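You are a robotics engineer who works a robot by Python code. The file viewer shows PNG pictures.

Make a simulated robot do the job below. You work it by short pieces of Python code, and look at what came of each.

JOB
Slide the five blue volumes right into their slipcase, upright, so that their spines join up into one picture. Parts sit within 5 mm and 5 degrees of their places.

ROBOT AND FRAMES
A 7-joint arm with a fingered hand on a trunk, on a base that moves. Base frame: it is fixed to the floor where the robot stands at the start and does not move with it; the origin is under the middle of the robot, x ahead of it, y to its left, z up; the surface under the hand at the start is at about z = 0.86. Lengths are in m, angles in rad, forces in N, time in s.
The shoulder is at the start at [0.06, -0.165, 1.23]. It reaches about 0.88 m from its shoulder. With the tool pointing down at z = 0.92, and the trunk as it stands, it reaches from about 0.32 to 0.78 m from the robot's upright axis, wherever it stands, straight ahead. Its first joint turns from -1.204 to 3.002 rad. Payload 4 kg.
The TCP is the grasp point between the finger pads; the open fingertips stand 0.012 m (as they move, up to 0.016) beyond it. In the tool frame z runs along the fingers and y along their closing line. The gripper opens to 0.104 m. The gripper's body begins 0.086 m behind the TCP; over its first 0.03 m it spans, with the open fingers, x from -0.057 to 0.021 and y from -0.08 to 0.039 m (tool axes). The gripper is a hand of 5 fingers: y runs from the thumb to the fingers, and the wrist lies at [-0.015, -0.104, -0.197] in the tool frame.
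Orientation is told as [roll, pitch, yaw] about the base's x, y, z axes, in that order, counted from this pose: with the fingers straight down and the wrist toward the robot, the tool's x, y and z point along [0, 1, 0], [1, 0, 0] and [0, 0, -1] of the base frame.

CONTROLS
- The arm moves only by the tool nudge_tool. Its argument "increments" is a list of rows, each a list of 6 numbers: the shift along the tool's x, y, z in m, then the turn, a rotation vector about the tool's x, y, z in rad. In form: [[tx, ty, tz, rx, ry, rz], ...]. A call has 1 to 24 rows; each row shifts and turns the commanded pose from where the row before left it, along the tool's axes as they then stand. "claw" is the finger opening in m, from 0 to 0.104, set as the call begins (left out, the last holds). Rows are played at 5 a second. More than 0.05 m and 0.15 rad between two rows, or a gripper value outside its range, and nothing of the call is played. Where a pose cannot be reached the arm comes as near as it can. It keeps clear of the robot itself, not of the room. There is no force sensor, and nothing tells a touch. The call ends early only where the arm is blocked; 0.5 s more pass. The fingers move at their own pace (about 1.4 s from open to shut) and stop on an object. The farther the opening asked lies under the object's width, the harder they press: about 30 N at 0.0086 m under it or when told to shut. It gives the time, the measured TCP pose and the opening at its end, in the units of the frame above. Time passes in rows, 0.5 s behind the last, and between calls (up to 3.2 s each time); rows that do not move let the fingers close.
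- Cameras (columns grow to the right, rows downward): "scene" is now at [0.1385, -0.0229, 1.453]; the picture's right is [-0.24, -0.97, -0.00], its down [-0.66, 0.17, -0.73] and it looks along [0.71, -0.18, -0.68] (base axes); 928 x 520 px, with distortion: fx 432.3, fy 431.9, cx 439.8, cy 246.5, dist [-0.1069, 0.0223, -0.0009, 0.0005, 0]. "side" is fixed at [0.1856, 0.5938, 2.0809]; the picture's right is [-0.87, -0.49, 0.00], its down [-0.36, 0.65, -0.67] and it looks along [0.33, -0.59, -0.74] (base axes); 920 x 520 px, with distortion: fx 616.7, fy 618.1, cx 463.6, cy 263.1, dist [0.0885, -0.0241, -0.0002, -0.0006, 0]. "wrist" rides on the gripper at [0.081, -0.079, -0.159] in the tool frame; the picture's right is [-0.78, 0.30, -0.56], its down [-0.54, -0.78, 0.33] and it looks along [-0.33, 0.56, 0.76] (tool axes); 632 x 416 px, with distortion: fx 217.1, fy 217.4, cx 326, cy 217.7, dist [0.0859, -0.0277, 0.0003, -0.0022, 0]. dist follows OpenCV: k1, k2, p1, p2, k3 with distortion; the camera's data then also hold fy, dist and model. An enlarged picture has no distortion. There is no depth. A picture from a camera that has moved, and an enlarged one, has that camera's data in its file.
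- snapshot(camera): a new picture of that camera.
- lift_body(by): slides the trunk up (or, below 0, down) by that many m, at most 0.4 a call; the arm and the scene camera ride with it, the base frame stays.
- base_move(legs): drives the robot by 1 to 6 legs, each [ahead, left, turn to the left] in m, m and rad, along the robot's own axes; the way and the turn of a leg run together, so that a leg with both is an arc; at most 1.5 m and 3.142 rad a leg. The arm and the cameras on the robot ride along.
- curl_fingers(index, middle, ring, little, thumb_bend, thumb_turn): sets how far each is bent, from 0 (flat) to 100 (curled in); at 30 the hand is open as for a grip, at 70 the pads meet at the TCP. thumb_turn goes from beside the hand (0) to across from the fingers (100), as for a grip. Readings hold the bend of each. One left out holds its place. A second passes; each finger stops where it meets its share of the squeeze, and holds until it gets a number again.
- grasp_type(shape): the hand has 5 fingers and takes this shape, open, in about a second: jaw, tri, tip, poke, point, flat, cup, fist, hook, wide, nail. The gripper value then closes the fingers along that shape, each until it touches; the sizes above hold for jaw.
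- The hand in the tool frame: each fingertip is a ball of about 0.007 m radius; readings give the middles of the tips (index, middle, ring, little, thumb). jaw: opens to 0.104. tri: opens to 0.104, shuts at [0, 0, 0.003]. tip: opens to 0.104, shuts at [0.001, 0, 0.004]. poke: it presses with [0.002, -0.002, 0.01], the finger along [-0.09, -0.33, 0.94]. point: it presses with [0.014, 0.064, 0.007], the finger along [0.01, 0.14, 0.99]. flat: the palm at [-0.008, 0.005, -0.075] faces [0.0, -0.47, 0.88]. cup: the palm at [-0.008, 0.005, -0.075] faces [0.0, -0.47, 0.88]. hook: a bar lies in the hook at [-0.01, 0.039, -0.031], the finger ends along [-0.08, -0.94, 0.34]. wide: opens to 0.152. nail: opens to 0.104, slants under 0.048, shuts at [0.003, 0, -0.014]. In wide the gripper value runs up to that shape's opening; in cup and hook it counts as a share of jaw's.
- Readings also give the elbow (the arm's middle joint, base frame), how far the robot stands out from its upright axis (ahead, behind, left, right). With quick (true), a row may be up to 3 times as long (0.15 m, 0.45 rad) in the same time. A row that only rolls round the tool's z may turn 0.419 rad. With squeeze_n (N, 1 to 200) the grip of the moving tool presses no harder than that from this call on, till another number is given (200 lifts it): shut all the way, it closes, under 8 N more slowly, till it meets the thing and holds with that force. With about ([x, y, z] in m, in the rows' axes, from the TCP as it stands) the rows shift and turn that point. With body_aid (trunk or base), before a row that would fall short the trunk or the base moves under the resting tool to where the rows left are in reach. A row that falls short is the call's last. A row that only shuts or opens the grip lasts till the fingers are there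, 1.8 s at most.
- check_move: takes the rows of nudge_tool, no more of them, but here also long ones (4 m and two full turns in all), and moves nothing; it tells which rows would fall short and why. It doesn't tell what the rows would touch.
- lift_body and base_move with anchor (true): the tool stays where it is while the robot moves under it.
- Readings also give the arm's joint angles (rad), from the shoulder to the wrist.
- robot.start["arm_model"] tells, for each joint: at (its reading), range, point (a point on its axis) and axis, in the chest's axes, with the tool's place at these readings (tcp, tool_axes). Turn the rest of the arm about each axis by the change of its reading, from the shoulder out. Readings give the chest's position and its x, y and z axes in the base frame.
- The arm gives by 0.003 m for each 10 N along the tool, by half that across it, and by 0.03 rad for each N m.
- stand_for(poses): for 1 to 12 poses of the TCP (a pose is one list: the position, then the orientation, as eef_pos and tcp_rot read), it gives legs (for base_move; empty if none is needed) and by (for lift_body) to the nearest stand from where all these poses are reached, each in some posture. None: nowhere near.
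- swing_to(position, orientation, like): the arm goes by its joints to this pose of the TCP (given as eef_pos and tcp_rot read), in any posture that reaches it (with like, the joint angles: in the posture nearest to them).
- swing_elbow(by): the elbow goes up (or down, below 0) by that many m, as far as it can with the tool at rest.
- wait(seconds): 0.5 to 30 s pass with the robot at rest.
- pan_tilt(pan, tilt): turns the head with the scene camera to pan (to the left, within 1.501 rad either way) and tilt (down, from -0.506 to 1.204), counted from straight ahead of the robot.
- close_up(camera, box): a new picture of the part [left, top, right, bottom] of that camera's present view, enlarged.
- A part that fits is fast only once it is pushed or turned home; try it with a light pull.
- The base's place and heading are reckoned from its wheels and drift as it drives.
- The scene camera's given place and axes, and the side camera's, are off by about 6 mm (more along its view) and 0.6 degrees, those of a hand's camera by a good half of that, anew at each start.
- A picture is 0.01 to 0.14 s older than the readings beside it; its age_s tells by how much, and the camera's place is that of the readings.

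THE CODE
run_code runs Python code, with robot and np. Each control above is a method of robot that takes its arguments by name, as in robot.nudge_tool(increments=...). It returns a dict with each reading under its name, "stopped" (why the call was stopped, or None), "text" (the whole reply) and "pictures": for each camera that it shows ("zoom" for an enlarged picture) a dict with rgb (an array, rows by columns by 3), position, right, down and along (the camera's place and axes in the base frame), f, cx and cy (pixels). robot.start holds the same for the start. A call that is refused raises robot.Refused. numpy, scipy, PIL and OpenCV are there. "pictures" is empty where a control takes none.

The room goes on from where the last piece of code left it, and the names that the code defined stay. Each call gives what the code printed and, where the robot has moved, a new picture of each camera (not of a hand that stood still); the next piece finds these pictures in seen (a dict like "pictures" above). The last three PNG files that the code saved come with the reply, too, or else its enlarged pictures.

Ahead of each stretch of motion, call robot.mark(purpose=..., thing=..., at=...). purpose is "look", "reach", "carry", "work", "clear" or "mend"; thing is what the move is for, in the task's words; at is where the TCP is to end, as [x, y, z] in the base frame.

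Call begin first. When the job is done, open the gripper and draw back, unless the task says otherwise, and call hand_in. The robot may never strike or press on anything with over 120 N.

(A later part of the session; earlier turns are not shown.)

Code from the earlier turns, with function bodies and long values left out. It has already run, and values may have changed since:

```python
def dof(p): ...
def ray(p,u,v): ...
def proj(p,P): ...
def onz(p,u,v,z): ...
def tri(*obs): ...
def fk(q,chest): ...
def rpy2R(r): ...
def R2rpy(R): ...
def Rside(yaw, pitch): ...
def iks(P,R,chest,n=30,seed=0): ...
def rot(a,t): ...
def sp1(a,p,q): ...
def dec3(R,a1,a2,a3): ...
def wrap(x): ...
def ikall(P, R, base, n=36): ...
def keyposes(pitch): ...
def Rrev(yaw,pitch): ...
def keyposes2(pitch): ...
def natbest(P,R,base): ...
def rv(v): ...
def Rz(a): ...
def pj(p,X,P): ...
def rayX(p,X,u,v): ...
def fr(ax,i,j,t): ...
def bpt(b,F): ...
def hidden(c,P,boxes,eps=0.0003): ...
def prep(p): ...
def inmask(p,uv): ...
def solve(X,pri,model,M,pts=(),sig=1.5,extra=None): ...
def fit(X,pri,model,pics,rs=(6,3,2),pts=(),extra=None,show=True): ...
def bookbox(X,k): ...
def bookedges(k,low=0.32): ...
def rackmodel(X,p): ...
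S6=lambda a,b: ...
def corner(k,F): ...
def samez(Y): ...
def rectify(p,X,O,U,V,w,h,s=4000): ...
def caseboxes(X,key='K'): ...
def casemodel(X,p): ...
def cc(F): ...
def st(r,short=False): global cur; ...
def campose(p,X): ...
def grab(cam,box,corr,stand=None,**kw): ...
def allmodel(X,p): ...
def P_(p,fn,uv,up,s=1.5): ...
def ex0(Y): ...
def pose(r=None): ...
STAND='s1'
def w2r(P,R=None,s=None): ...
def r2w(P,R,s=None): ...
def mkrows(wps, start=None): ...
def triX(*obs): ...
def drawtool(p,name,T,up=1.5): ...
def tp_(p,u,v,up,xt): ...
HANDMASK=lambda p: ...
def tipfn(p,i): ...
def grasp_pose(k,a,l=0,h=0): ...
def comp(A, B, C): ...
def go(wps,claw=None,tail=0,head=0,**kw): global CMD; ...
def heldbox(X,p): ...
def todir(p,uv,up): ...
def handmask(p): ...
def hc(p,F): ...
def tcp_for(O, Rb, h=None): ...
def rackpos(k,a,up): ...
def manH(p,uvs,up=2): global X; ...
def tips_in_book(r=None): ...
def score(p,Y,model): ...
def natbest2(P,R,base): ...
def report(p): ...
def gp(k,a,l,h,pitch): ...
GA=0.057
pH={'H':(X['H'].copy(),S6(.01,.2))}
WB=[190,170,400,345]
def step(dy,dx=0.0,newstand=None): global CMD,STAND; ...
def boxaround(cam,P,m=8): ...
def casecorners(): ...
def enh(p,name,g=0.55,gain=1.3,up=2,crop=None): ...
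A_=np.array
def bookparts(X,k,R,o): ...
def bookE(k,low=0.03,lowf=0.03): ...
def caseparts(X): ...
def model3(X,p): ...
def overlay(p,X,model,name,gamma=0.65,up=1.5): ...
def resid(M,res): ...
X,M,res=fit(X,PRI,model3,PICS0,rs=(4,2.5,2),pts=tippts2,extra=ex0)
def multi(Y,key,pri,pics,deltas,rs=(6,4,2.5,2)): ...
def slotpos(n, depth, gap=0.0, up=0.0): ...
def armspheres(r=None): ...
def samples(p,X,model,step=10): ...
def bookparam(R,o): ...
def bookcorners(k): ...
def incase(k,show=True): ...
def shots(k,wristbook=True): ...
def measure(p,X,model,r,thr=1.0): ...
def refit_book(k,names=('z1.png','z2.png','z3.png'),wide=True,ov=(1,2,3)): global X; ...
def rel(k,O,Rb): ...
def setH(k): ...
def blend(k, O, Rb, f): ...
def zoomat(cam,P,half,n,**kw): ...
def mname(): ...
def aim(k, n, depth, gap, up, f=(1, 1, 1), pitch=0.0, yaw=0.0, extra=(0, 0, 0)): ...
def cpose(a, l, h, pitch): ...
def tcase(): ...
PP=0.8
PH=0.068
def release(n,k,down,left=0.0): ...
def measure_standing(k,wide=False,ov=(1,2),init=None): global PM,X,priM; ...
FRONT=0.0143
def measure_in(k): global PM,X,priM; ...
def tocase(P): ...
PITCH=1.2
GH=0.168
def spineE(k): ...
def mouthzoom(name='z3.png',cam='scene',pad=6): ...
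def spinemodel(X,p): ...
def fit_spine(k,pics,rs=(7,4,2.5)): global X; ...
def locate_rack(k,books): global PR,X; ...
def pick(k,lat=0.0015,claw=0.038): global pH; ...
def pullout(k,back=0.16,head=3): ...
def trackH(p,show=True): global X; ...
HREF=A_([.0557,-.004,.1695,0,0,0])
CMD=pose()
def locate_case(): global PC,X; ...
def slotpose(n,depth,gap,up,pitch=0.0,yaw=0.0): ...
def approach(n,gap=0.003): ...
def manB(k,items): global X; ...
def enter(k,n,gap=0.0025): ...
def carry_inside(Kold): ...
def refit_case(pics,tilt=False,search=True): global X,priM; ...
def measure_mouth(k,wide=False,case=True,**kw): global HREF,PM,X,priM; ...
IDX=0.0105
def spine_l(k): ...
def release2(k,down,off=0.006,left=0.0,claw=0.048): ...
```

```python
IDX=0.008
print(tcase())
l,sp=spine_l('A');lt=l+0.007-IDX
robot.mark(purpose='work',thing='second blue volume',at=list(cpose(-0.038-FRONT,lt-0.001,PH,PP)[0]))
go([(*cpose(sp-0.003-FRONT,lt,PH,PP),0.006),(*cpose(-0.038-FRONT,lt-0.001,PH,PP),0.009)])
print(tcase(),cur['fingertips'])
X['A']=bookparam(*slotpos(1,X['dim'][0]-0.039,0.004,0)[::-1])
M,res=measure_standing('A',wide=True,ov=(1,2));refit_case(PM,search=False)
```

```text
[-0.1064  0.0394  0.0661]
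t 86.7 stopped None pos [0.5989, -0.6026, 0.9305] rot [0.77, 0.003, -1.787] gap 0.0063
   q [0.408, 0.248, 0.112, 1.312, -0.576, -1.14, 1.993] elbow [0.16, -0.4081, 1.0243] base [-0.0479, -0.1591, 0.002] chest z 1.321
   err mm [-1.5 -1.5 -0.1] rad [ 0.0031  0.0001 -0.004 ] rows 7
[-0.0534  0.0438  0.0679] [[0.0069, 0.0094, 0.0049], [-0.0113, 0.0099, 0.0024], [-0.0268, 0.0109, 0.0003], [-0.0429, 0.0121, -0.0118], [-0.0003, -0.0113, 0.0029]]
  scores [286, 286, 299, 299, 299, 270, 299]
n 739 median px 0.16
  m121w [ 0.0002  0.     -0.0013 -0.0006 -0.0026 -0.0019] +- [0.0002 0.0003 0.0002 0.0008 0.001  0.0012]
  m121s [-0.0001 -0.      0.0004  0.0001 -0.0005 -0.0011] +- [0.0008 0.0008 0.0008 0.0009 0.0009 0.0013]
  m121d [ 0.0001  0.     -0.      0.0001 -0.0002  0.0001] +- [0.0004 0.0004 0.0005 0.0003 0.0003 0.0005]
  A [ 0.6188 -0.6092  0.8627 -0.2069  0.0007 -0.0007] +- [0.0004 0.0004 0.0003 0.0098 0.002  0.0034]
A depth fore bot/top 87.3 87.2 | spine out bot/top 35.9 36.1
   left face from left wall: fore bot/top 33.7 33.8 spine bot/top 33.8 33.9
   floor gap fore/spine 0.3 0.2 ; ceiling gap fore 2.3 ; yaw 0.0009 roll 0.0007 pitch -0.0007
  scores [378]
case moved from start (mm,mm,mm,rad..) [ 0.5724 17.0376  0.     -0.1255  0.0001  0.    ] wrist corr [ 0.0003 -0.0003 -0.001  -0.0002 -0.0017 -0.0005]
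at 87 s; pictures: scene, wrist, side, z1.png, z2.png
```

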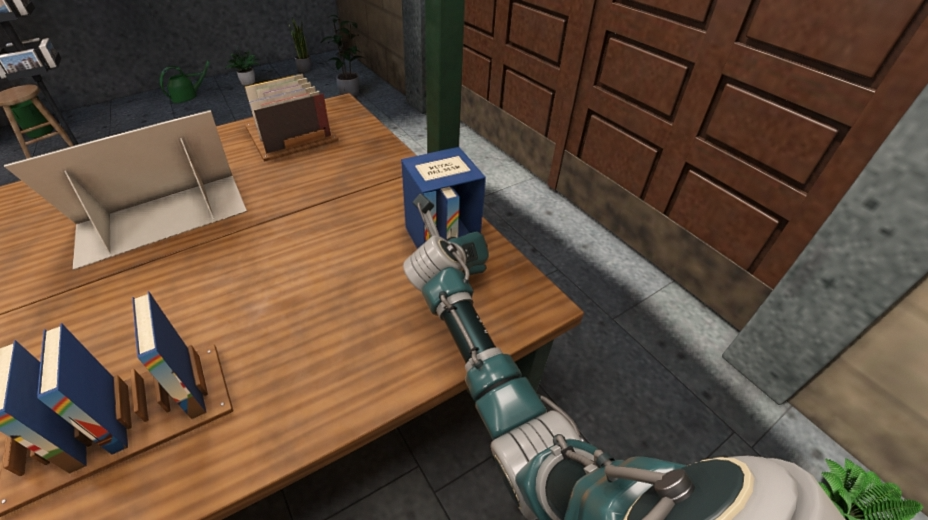

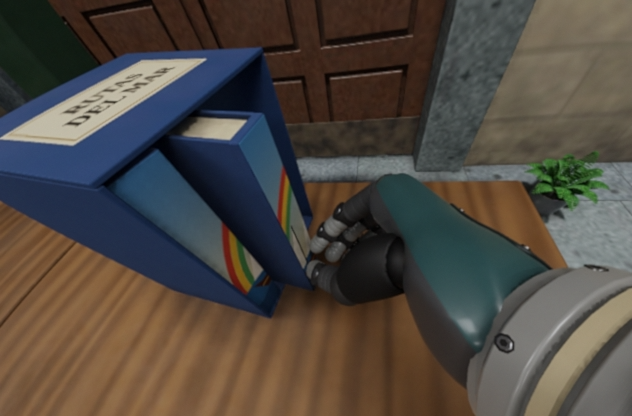

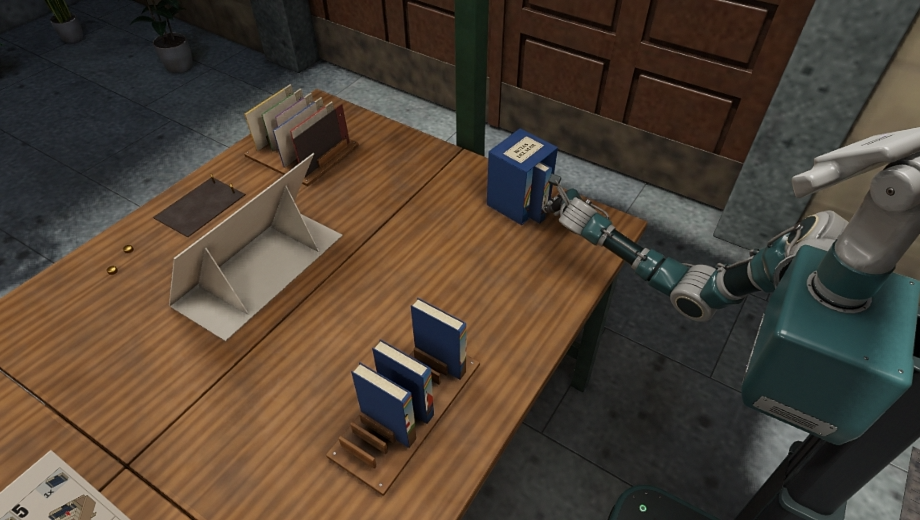

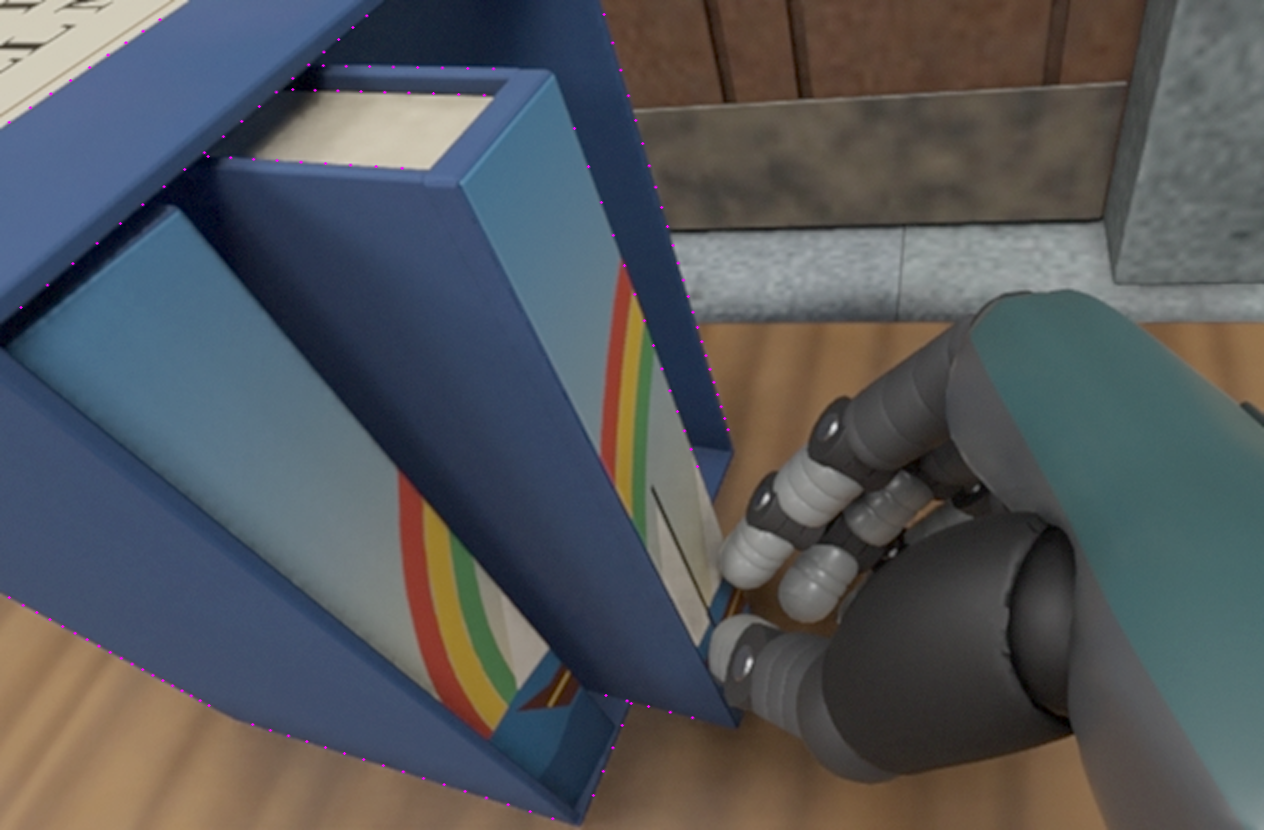

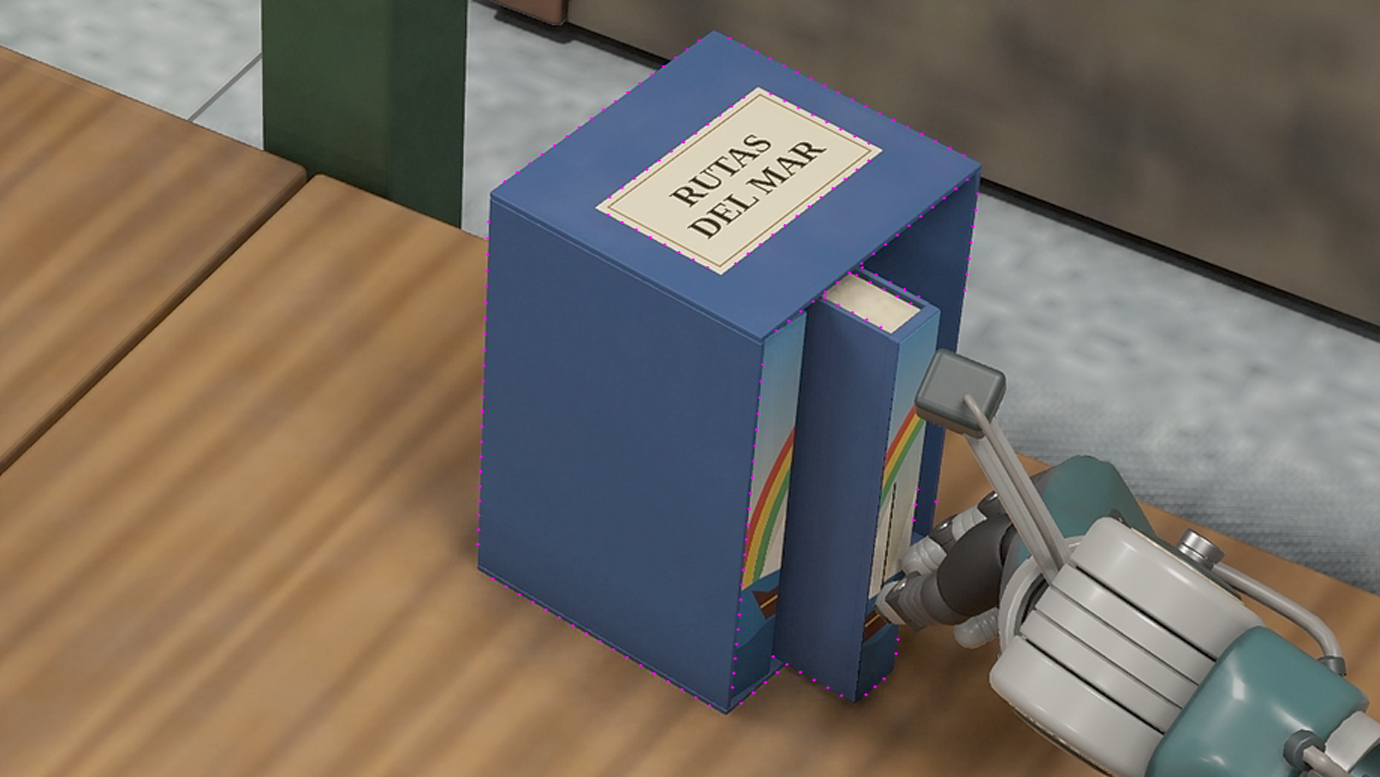

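```python
incase('A');l,sp=spine_l('A');print(l,sp,tcase())
FRONT=0.016;IDX=0.009
lt=l+0.011-IDX
robot.mark(purpose='work',thing='second blue volume',at=list(cpose(-0.014-FRONT,lt-0.008,PH-0.002,PP)[0]))
go([(*cpose(sp-0.002-FRONT,lt,PH-0.002,PP),0.007),(*cpose(sp-FRONT,lt-0.001,PH-0.002,PP),0.005),(*cpose(-0.014-FRONT,lt-0.008,PH-0.002,PP),0.006)])
print(tcase(),cur['fingertips'])
X['A']=bookparam(*slotpos(1,X['dim'][0]-0.014,0.003,0)[::-1])
M,res=measure_standing('A',wide=True,ov=(1,2));refit_case(PM,search=False)
```

```text
A depth fore bot/top 87.1 87.0 | spine out bot/top 36.2 36.3
   left face from left wall: fore bot/top 33.6 33.7 spine bot/top 33.6 33.7
   floor gap fore/spine 0.3 0.2 ; ceiling gap fore 2.3 ; yaw 0.0001 roll 0.0007 pitch -0.0007
0.04657764650868049 -0.03617319332317806 [-0.0536  0.0436  0.0679]
t 88.6 stopped None pos [0.6221, -0.6047, 0.9276] rot [0.77, 0.003, -1.787] gap 0.0074
   q [0.483, 0.244, 0.103, 1.194, -0.6, -1.096, 2.018] elbow [0.1832, -0.4046, 1.0387] base [-0.0479, -0.1591, 0.002] chest z 1.3211
   err mm [-0.6 -0.1 -1. ] rad [ 0.0031  0.0001 -0.0049] rows 7
[-0.0305  0.0408  0.065 ] [[0.0067, 0.009, 0.0026], [-0.0113, 0.0099, 0.0024], [-0.0268, 0.0109, 0.0003], [-0.0429, 0.0121, -0.0118], [-0.0003, -0.0113, 0.0029]]
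  scores [264, 264, 264, 264, 264, 264, 264]
n 635 median px 0.15
  m122w [ 0.0008  0.0001 -0.0004  0.0012 -0.0019 -0.0015] +- [0.0003 0.0003 0.0002 0.0009 0.0011 0.0014]
  m122s [ 0.0001 -0.0001  0.0003  0.     -0.0004 -0.001 ] +- [0.0008 0.0008 0.0008 0.0009 0.0009 0.0013]
  m122d [ 0.0001 -0.      0.     -0.     -0.0001  0.0001] +- [0.0004 0.0004 0.0005 0.0003 0.0003 0.0005]
  A [ 0.6401 -0.6053  0.8631 -0.2621  0.0023  0.0008] +- [0.0006 0.001  0.0004 0.0294 0.0047 0.0075]
A depth fore bot/top 106.9 107.1 | spine out bot/top 16.1 16.0
   left face from left wall: fore bot/top 32.2 32.6 spine bot/top 25.4 25.8
   floor gap fore/spine 0.4 0.5 ; ceiling gap fore 2.1 ; yaw -0.0552 roll 0.0023 pitch 0.0008
  scores [392]
case moved from start (mm,mm,mm,rad..) [ 0.5732 17.1593  0.     -0.1257  0.0001  0.    ] wrist corr [ 0.0007  0.0002 -0.0005  0.0013 -0.002  -0.0015]
at 89 s; pictures: scene, wrist, side, z1.png, z2.png
```

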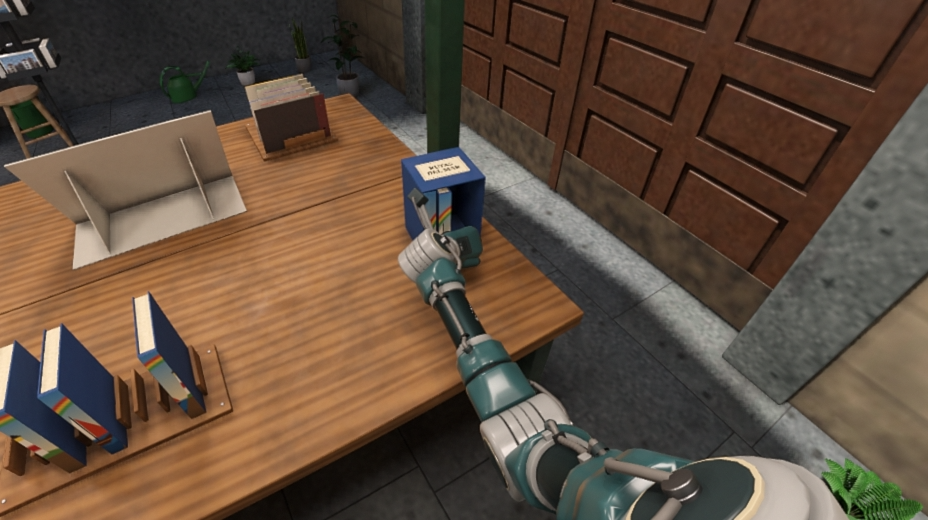

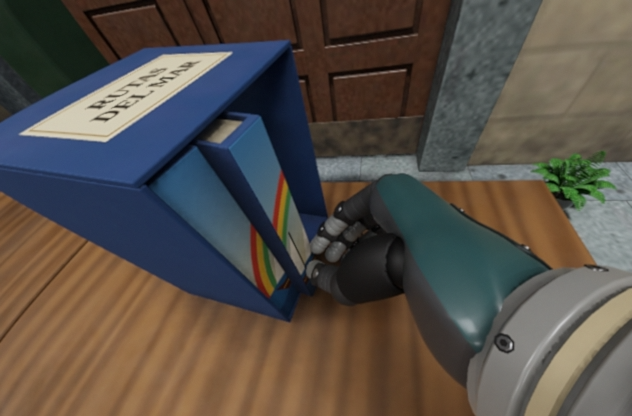

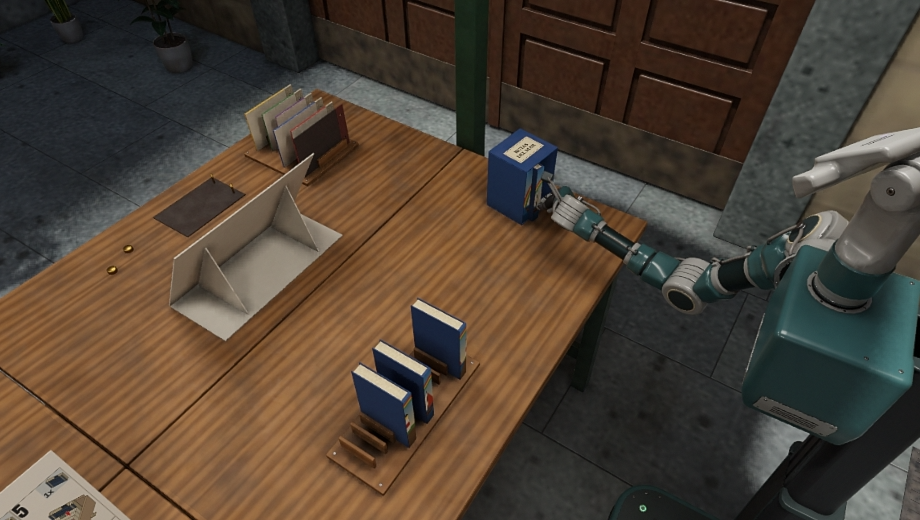

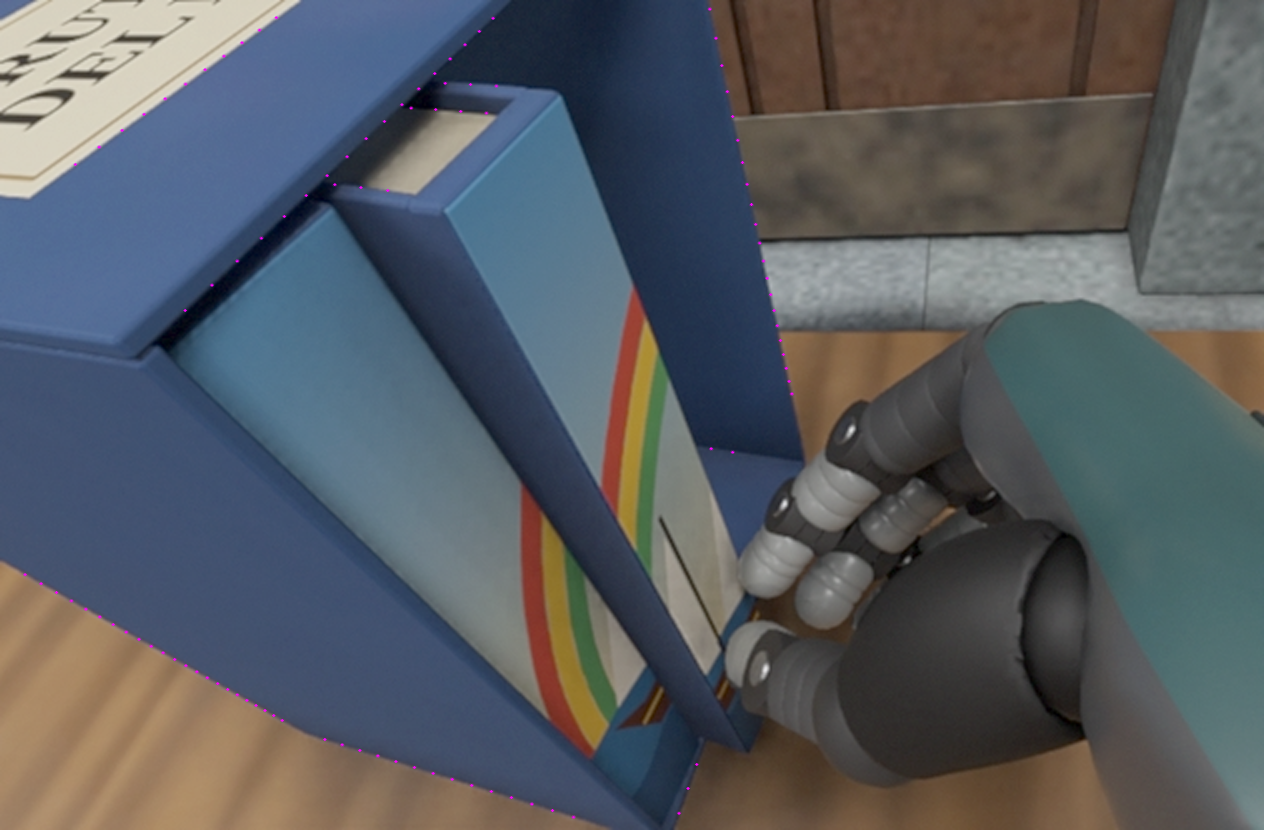

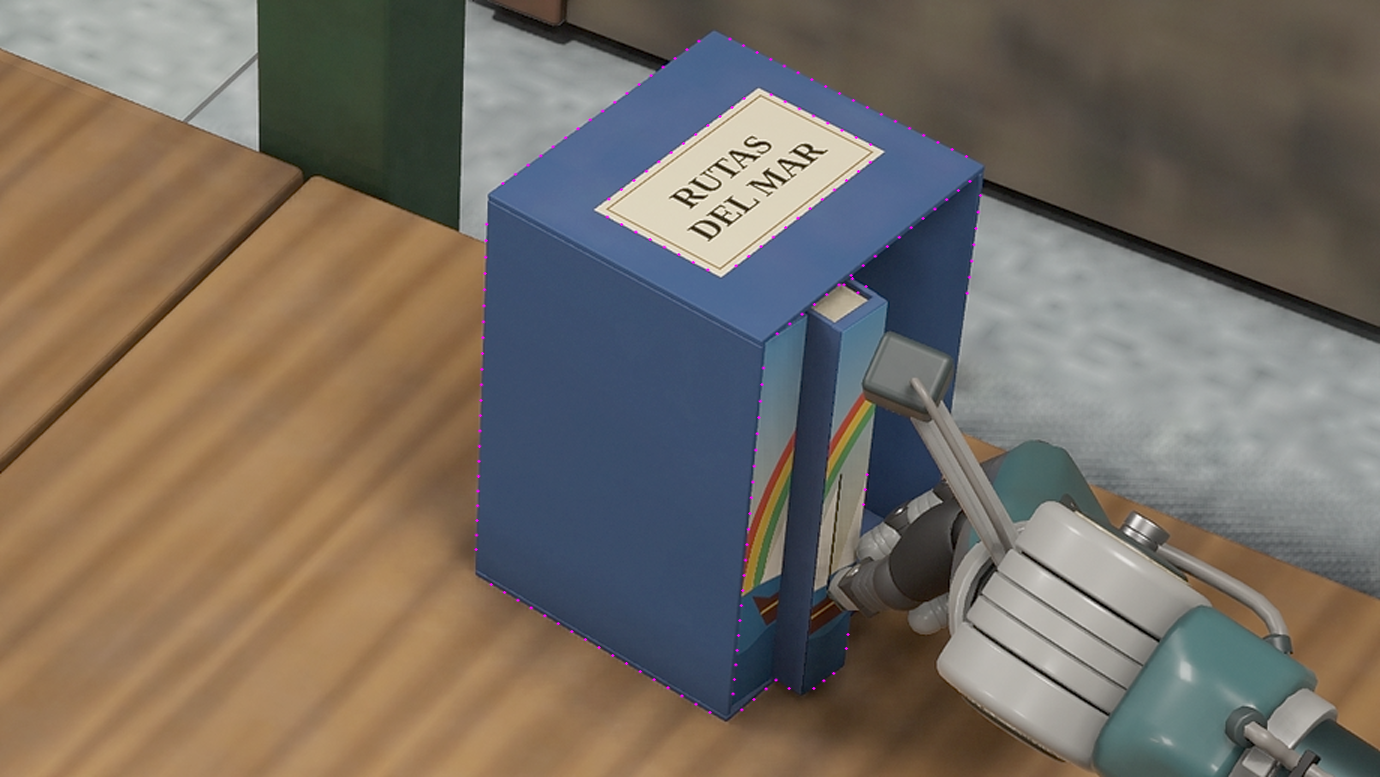

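```python
FRONT=0.0145
tc=tcase();print(tc)
robot.mark(purpose='work',thing='second blue volume',at=list(cpose(0.0012-FRONT,0.040,PH-0.002,PP)[0]))
go([(*cpose(0.0012-FRONT,0.040,PH-0.002,PP),0.006)])
print(tcase(),cur['fingertips'])
X['A']=bookparam(*slotpos(1,X['dim'][0]+0.0005,0.0,0)[::-1])
measure_in('A');refit_case([dict(p,occ='DA',books='') for p in PM],search=False);fit_spine('A',PM)
```

```text
[-0.0305  0.0409  0.065 ]
t 89.6 stopped None pos [0.6377, -0.608, 0.9273] rot [0.77, 0.003, -1.787] gap 0.0074
   q [0.541, 0.244, 0.094, 1.107, -0.616, -1.068, 2.035] elbow [0.1999, -0.4062, 1.0468] base [-0.0479, -0.1591, 0.002] chest z 1.3197
   err mm [-1.4 -0.6 -1.3] rad [ 0.0031  0.0001 -0.0046] rows 3
[-0.0146  0.0408  0.0647] [[0.006, 0.0093, 0.0038], [-0.0113, 0.0099, 0.0024], [-0.0268, 0.0109, 0.0003], [-0.0429, 0.0121, -0.0118], [-0.0003, -0.0113, 0.0029]]
n 478 median px 0.14
  m123w [ 0.0006  0.0001 -0.0006  0.0018 -0.0016 -0.0005] +- [0.0003 0.0003 0.0002 0.001  0.0014 0.0016]
  m123s [ 0.0001 -0.0001  0.0003  0.0001 -0.0003 -0.0011] +- [0.0009 0.0008 0.0008 0.0009 0.0009 0.0014]
  m123d [ 0.0001  0.     -0.      0.     -0.0001  0.    ] +- [0.0004 0.0004 0.0005 0.0003 0.0003 0.0005]
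  scores [363]
case moved from start (mm,mm,mm,rad..) [ 0.6931 17.1069 -0.     -0.1255  0.0001  0.    ] wrist corr [ 0.0005  0.0001 -0.0006  0.0018 -0.0015 -0.0004]
A recess mm -0.3 right face from left wall bot/top [51.9 51.9] [(4, np.float64(-0.06)), (8, np.float64(0.01))]
at 90 s; pictures: scene, wrist, side, z1.png, z2.png, z3.png
```

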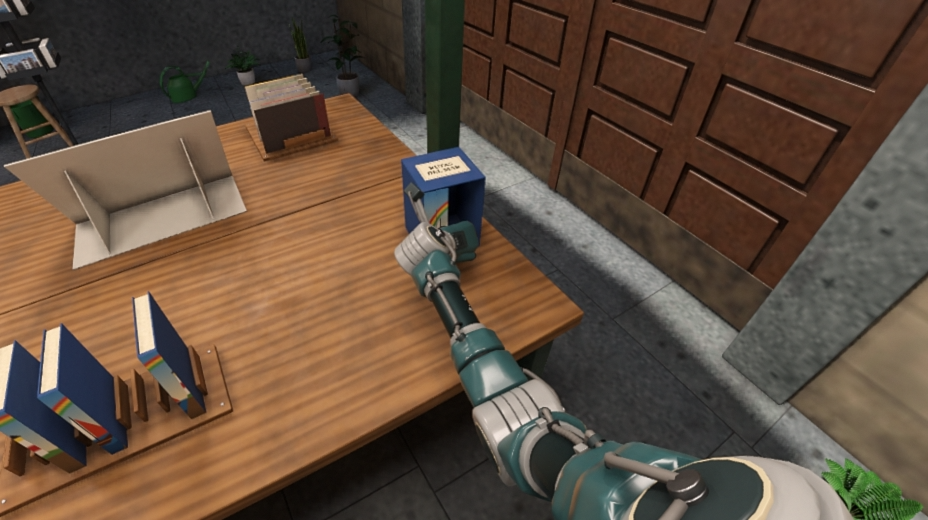

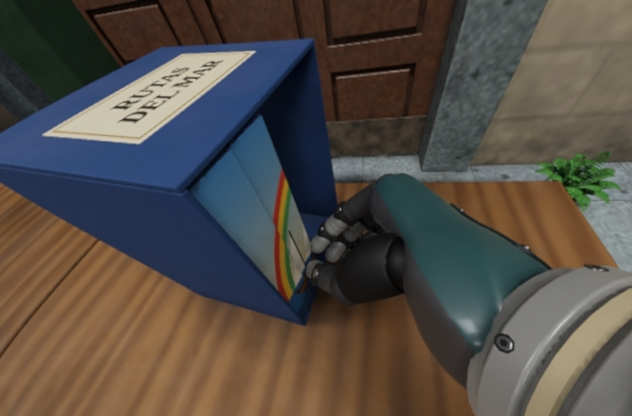

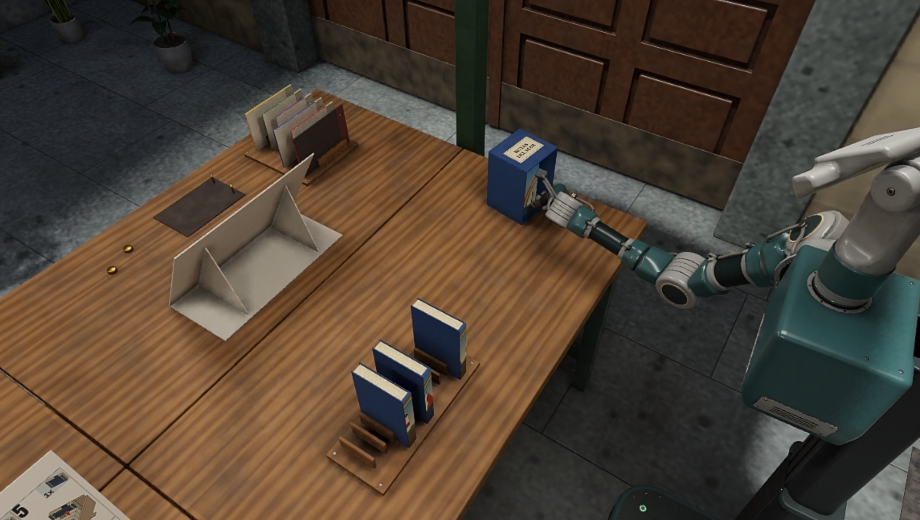

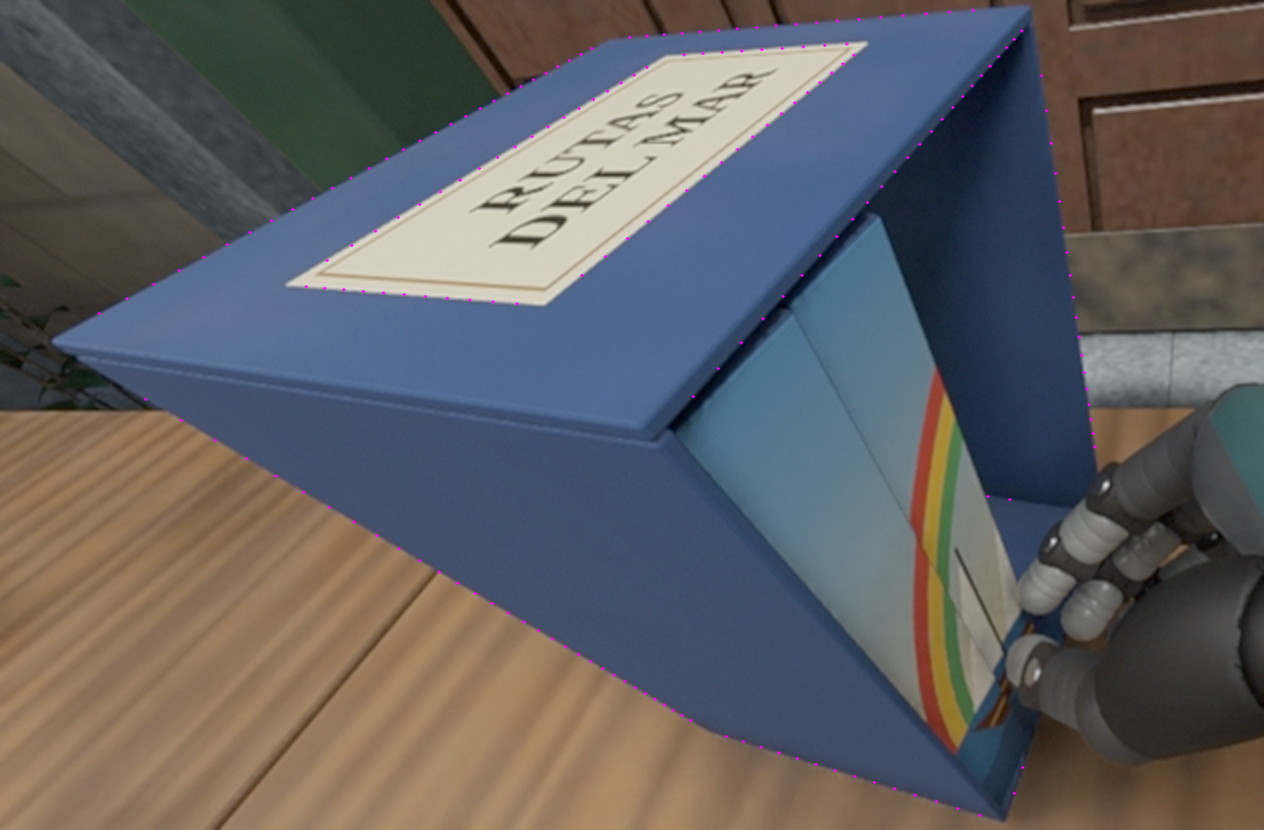

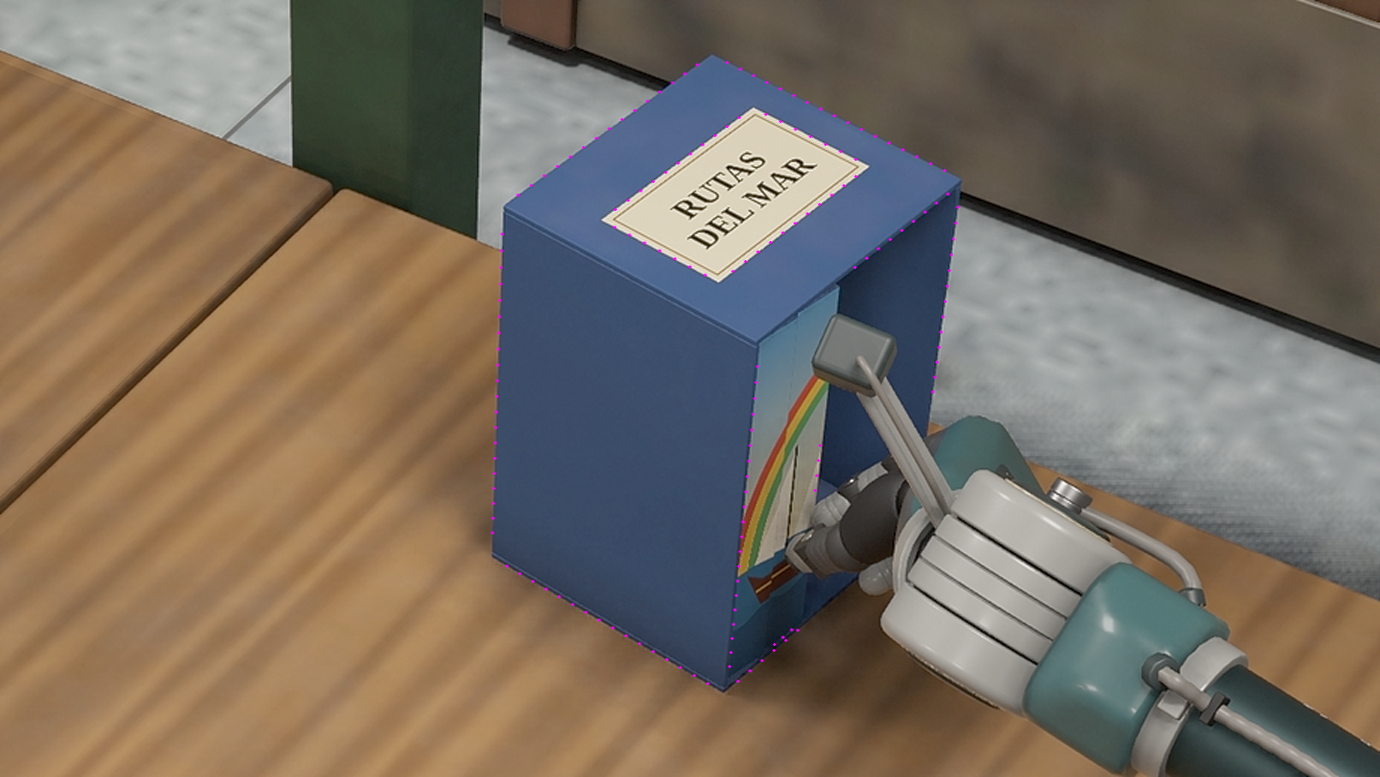

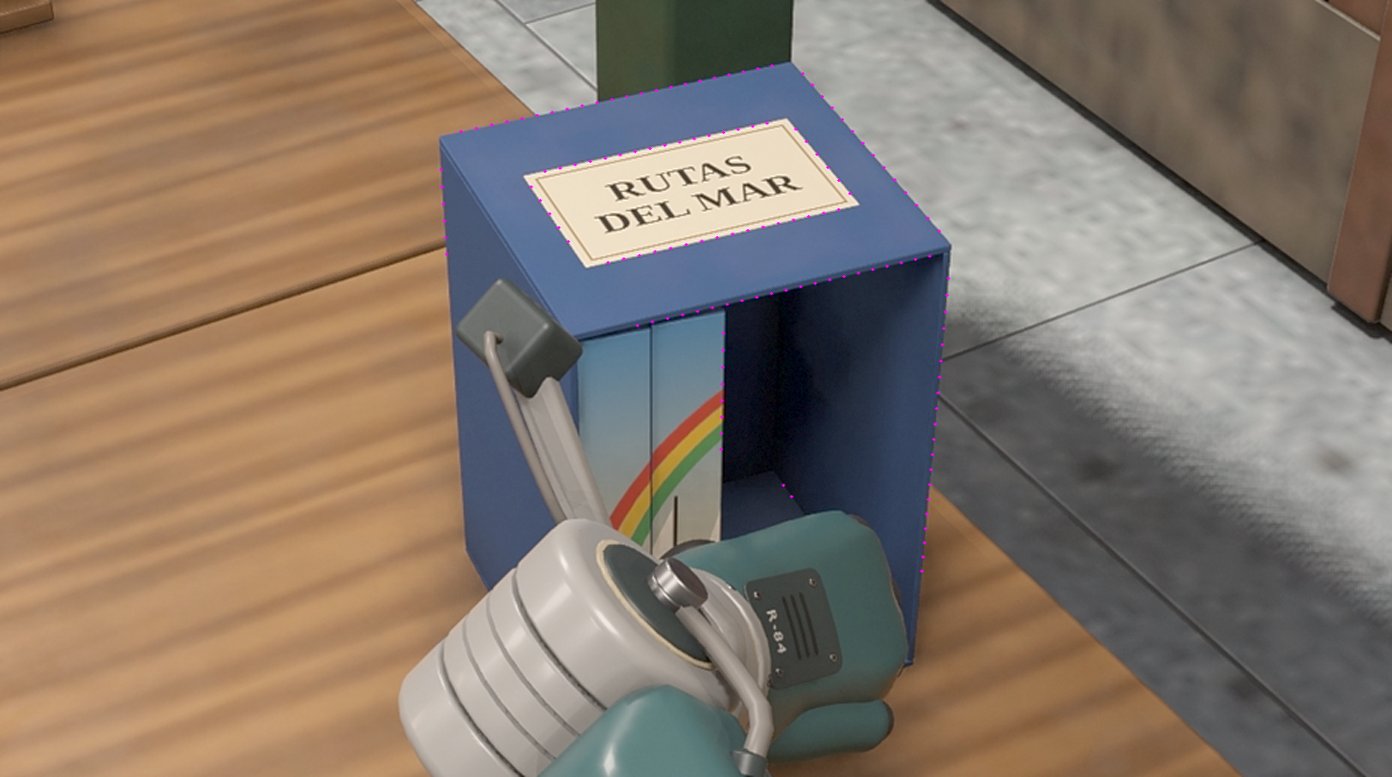

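```python
INSIDE='DA'
X['A']=bookparam(*slotpos(1,X['dim'][0]-0.0002,0.0001,0)[::-1])
by=cur['robot x, y, heading'][1]
Pt=A_([0.575,by-0.315,1.098])
robot.mark(purpose='clear',thing='second blue volume',at=list(Pt))
go([(*cpose(-0.035,0.039,PH+0.004,PP),0.02),(*cpose(-0.06,0.02,0.12,0.92),0.04),(Pt+[-0.002,-0.02,-0.012],Rside(-0.08,PITCH-0.04),0.045),(Pt,Rside(-0.06,PITCH),0.03)],claw=0.036)
robot.mark(purpose='reach',thing='third blue volume',at=list(gp('C',GA-0.02,0,GH+0.06,PITCH)[0]))
step(0.553,0.0,newstand='s5');CMD=pose()
locate_rack('C','BCE');print(X['s5'])
```

```text
t 92.5 stopped None pos [0.5747, -0.4736, 1.098] rot [0.371, 0.003, -1.63] gap 0.036
   q [0.698, 0.159, -0.047, 1.628, -0.541, -1.93, 1.419] elbow [0.2454, -0.3758, 1.0737] base [-0.0479, -0.1591, 0.002] chest z 1.319
   err mm [-0.3  0.5  0. ] rad [ 0.003  -0.0004  0.0008] rows 9
t 95.8 stopped None pos [0.5709, 0.072, 1.0975] rot [0.373, 0.002, -1.638] gap 0.036
   q [0.698, 0.161, -0.045, 1.628, -0.539, -1.929, 1.419] elbow [0.2405, 0.1742, 1.0743] base [-0.0457, 0.3969, -0.012] chest z 1.3201
   meas-cmd [-1.8 -1.2 -0.5] [ 0.0018 -0.0023  0.0068]
  scores [33, 70, 177, 73, 81, 26, 70, 193, 89, 56, 28, 84, 193, 76, 64]
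n 276 median px 0.24
  s5 [ 0.0061 -0.0001  0.0011] +- [0.0008 0.0014 0.002 ]
  m124w [ 0.0002 -0.0005 -0.0006 -0.0006 -0.001   0.0003] +- [0.0006 0.0006 0.0004 0.0015 0.0016 0.0018]
  m124s [-0.0002  0.0001 -0.      0.0007  0.0008  0.    ] +- [0.0007 0.0006 0.0007 0.0009 0.0011 0.0018]
[ 0.0061 -0.0001  0.0011]
at 96 s; pictures: scene, wrist, side, z1.png, z2.png
```

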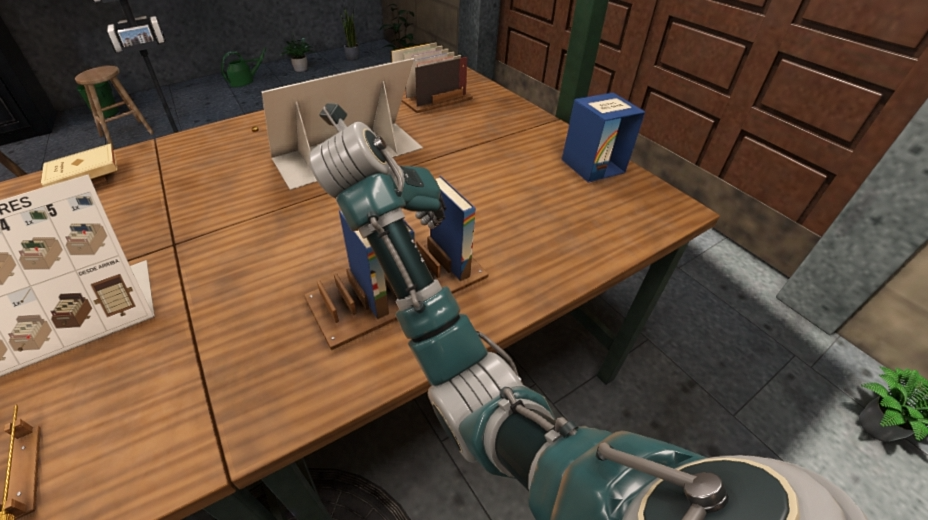

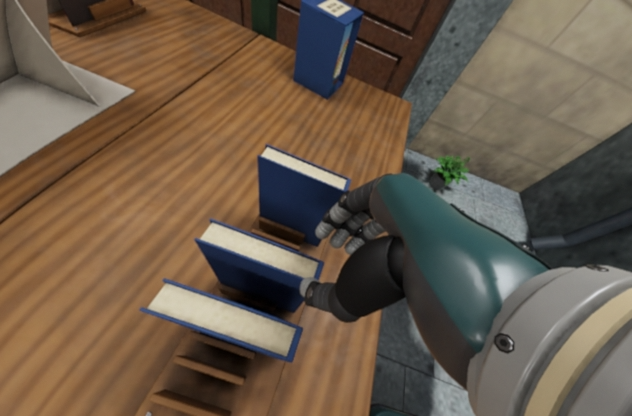

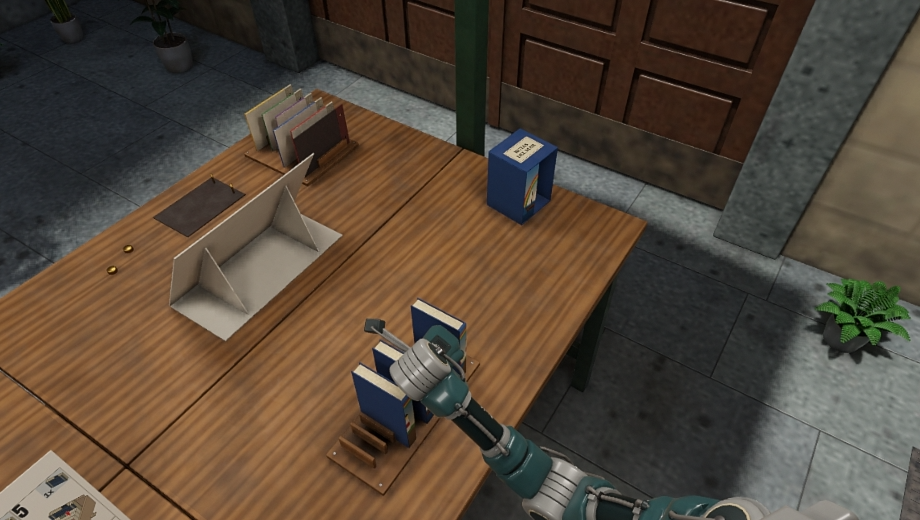

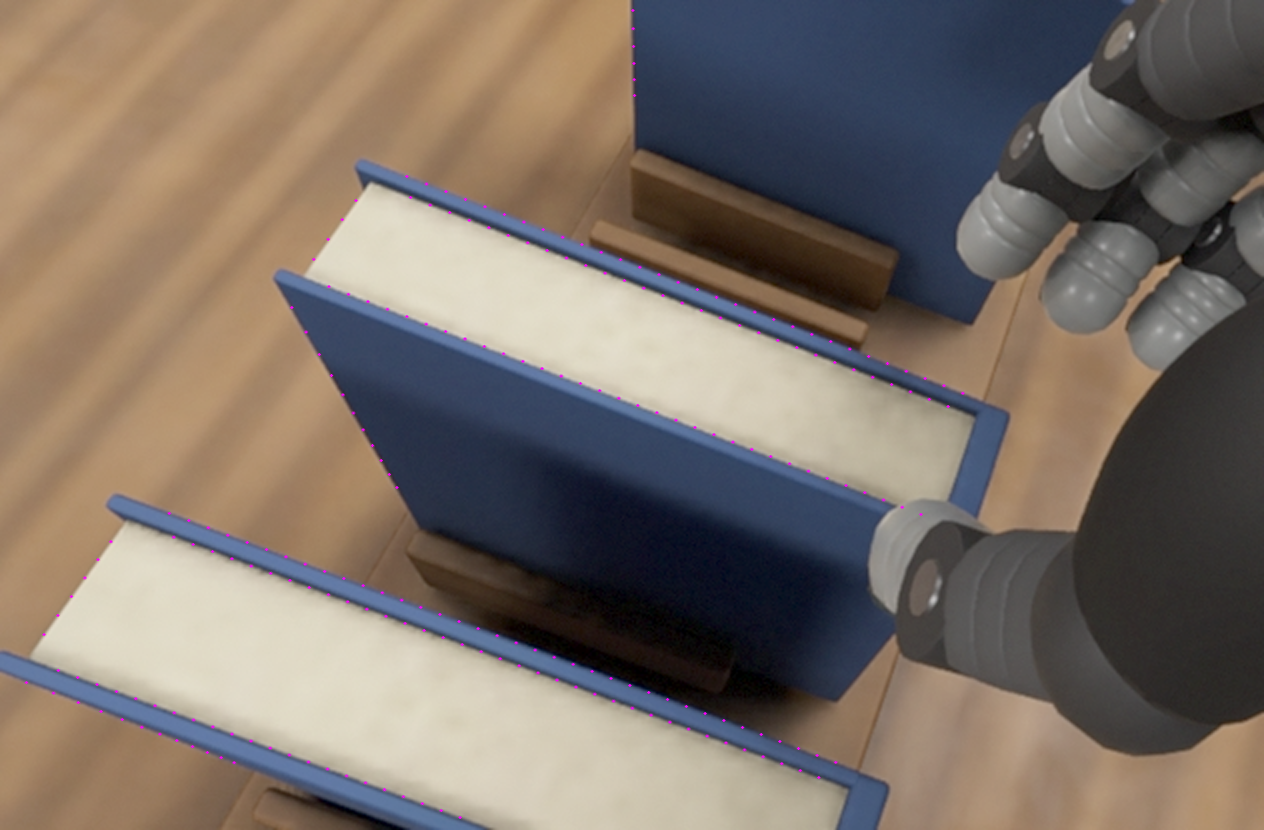

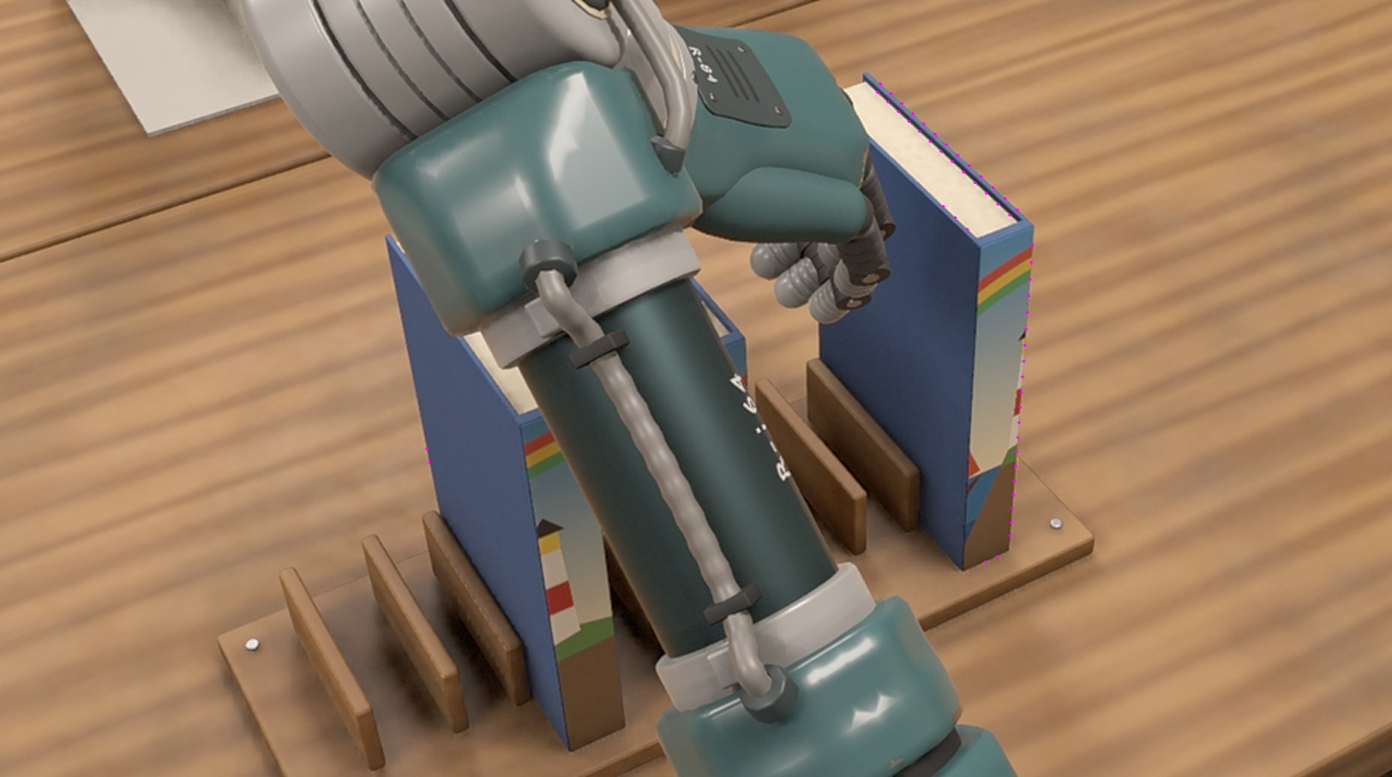

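```python
print(GA,GH,PITCH,HREF)
def pick(k,lat=0.0,claw=0.037,sq=12):
    global pH,HREF
    go([(*gp(k,GA-0.012,lat,GH+0.036,PITCH),0.025),(*gp(k,GA-0.002,lat,GH+0.014,PITCH),0.013),(*gp(k,GA,lat,GH,PITCH),0.008)],claw=claw)
    go([(*gp(k,GA,-0.0005,GH,PITCH),0.008)],claw=0.0,tail=2,squeeze_n=sq)
    print(cur['fingertips'],cur['bend'])
    setH(k);HREF=X['H'].copy()
GH=0.166
robot.mark(purpose='reach',thing='third blue volume',at=list(gp('C',GA,0,GH,PITCH)[0]))
pick('C',lat=-0.001)
wq=handmask(grab('wrist',WB,['cw'],STAND,held=1));trackH(wq);report(wq);overlay(wq,X,model3,'z1.png',up=2)
```

```text
0.057 0.168 1.2 [ 0.0557 -0.004   0.1695  0.      0.      0.    ]
t 97.9 stopped None pos [0.6214, 0.0678, 1.0407] rot [0.367, 0.002, -1.63] gap 0.0373
   q [0.728, 0.134, -0.037, 1.356, -0.532, -1.714, 1.527] elbow [0.2505, 0.1833, 1.08] base [-0.0456, 0.3973, -0.012] chest z 1.319
   err mm [0.8 1.4 2.4] rad [0.0022 0.0037 0.0009] rows 6
t 99.6 stopped None pos [0.6211, 0.0684, 1.0401] rot [0.368, -0.001, -1.631] gap 0.019
   q [0.728, 0.134, -0.037, 1.361, -0.532, -1.716, 1.524] elbow [0.2505, 0.1833, 1.08] base [-0.0456, 0.3973, -0.012] chest z 1.319
   err mm [0.5 1.5 1.8] rad [-0.0008  0.0029 -0.0001] rows 3
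[[0.0058, 0.0171, 0.0039], [-0.0107, 0.0173, 0.0039], [-0.0283, 0.0163, 0.0006], [-0.043, 0.0149, -0.0123], [-0.0003, -0.0192, 0.0038]] [63.0, 63.0, 63.0, 66.0, 62.0, 100.0]
H [ 0.0574  0.001   0.1678  0.001  -0.0028  0.0001]
  scores [35, 77, 78, 81, 29, 79, 80, 80, 32, 55, 52, 65, 29, 45, 45, 34, 32, 31, 47, 34, 27, 31, 49, 34, 80]
n 95 median px 0.22
  H [ 0.0561  0.0002  0.1684 -0.0317 -0.0264 -0.0078] +- [0.0003 0.0004 0.0008 0.002  0.0038 0.0032]
bottom [[0.5739, 0.0538, 0.871], [0.5756, 0.0797, 0.8701], [0.6968, 0.0456, 0.8739], [0.6986, 0.0715, 0.8731]] rpy [-0.0326 -0.0238 -0.0664]
at 100 s; pictures: scene, wrist, side, z1.png
```

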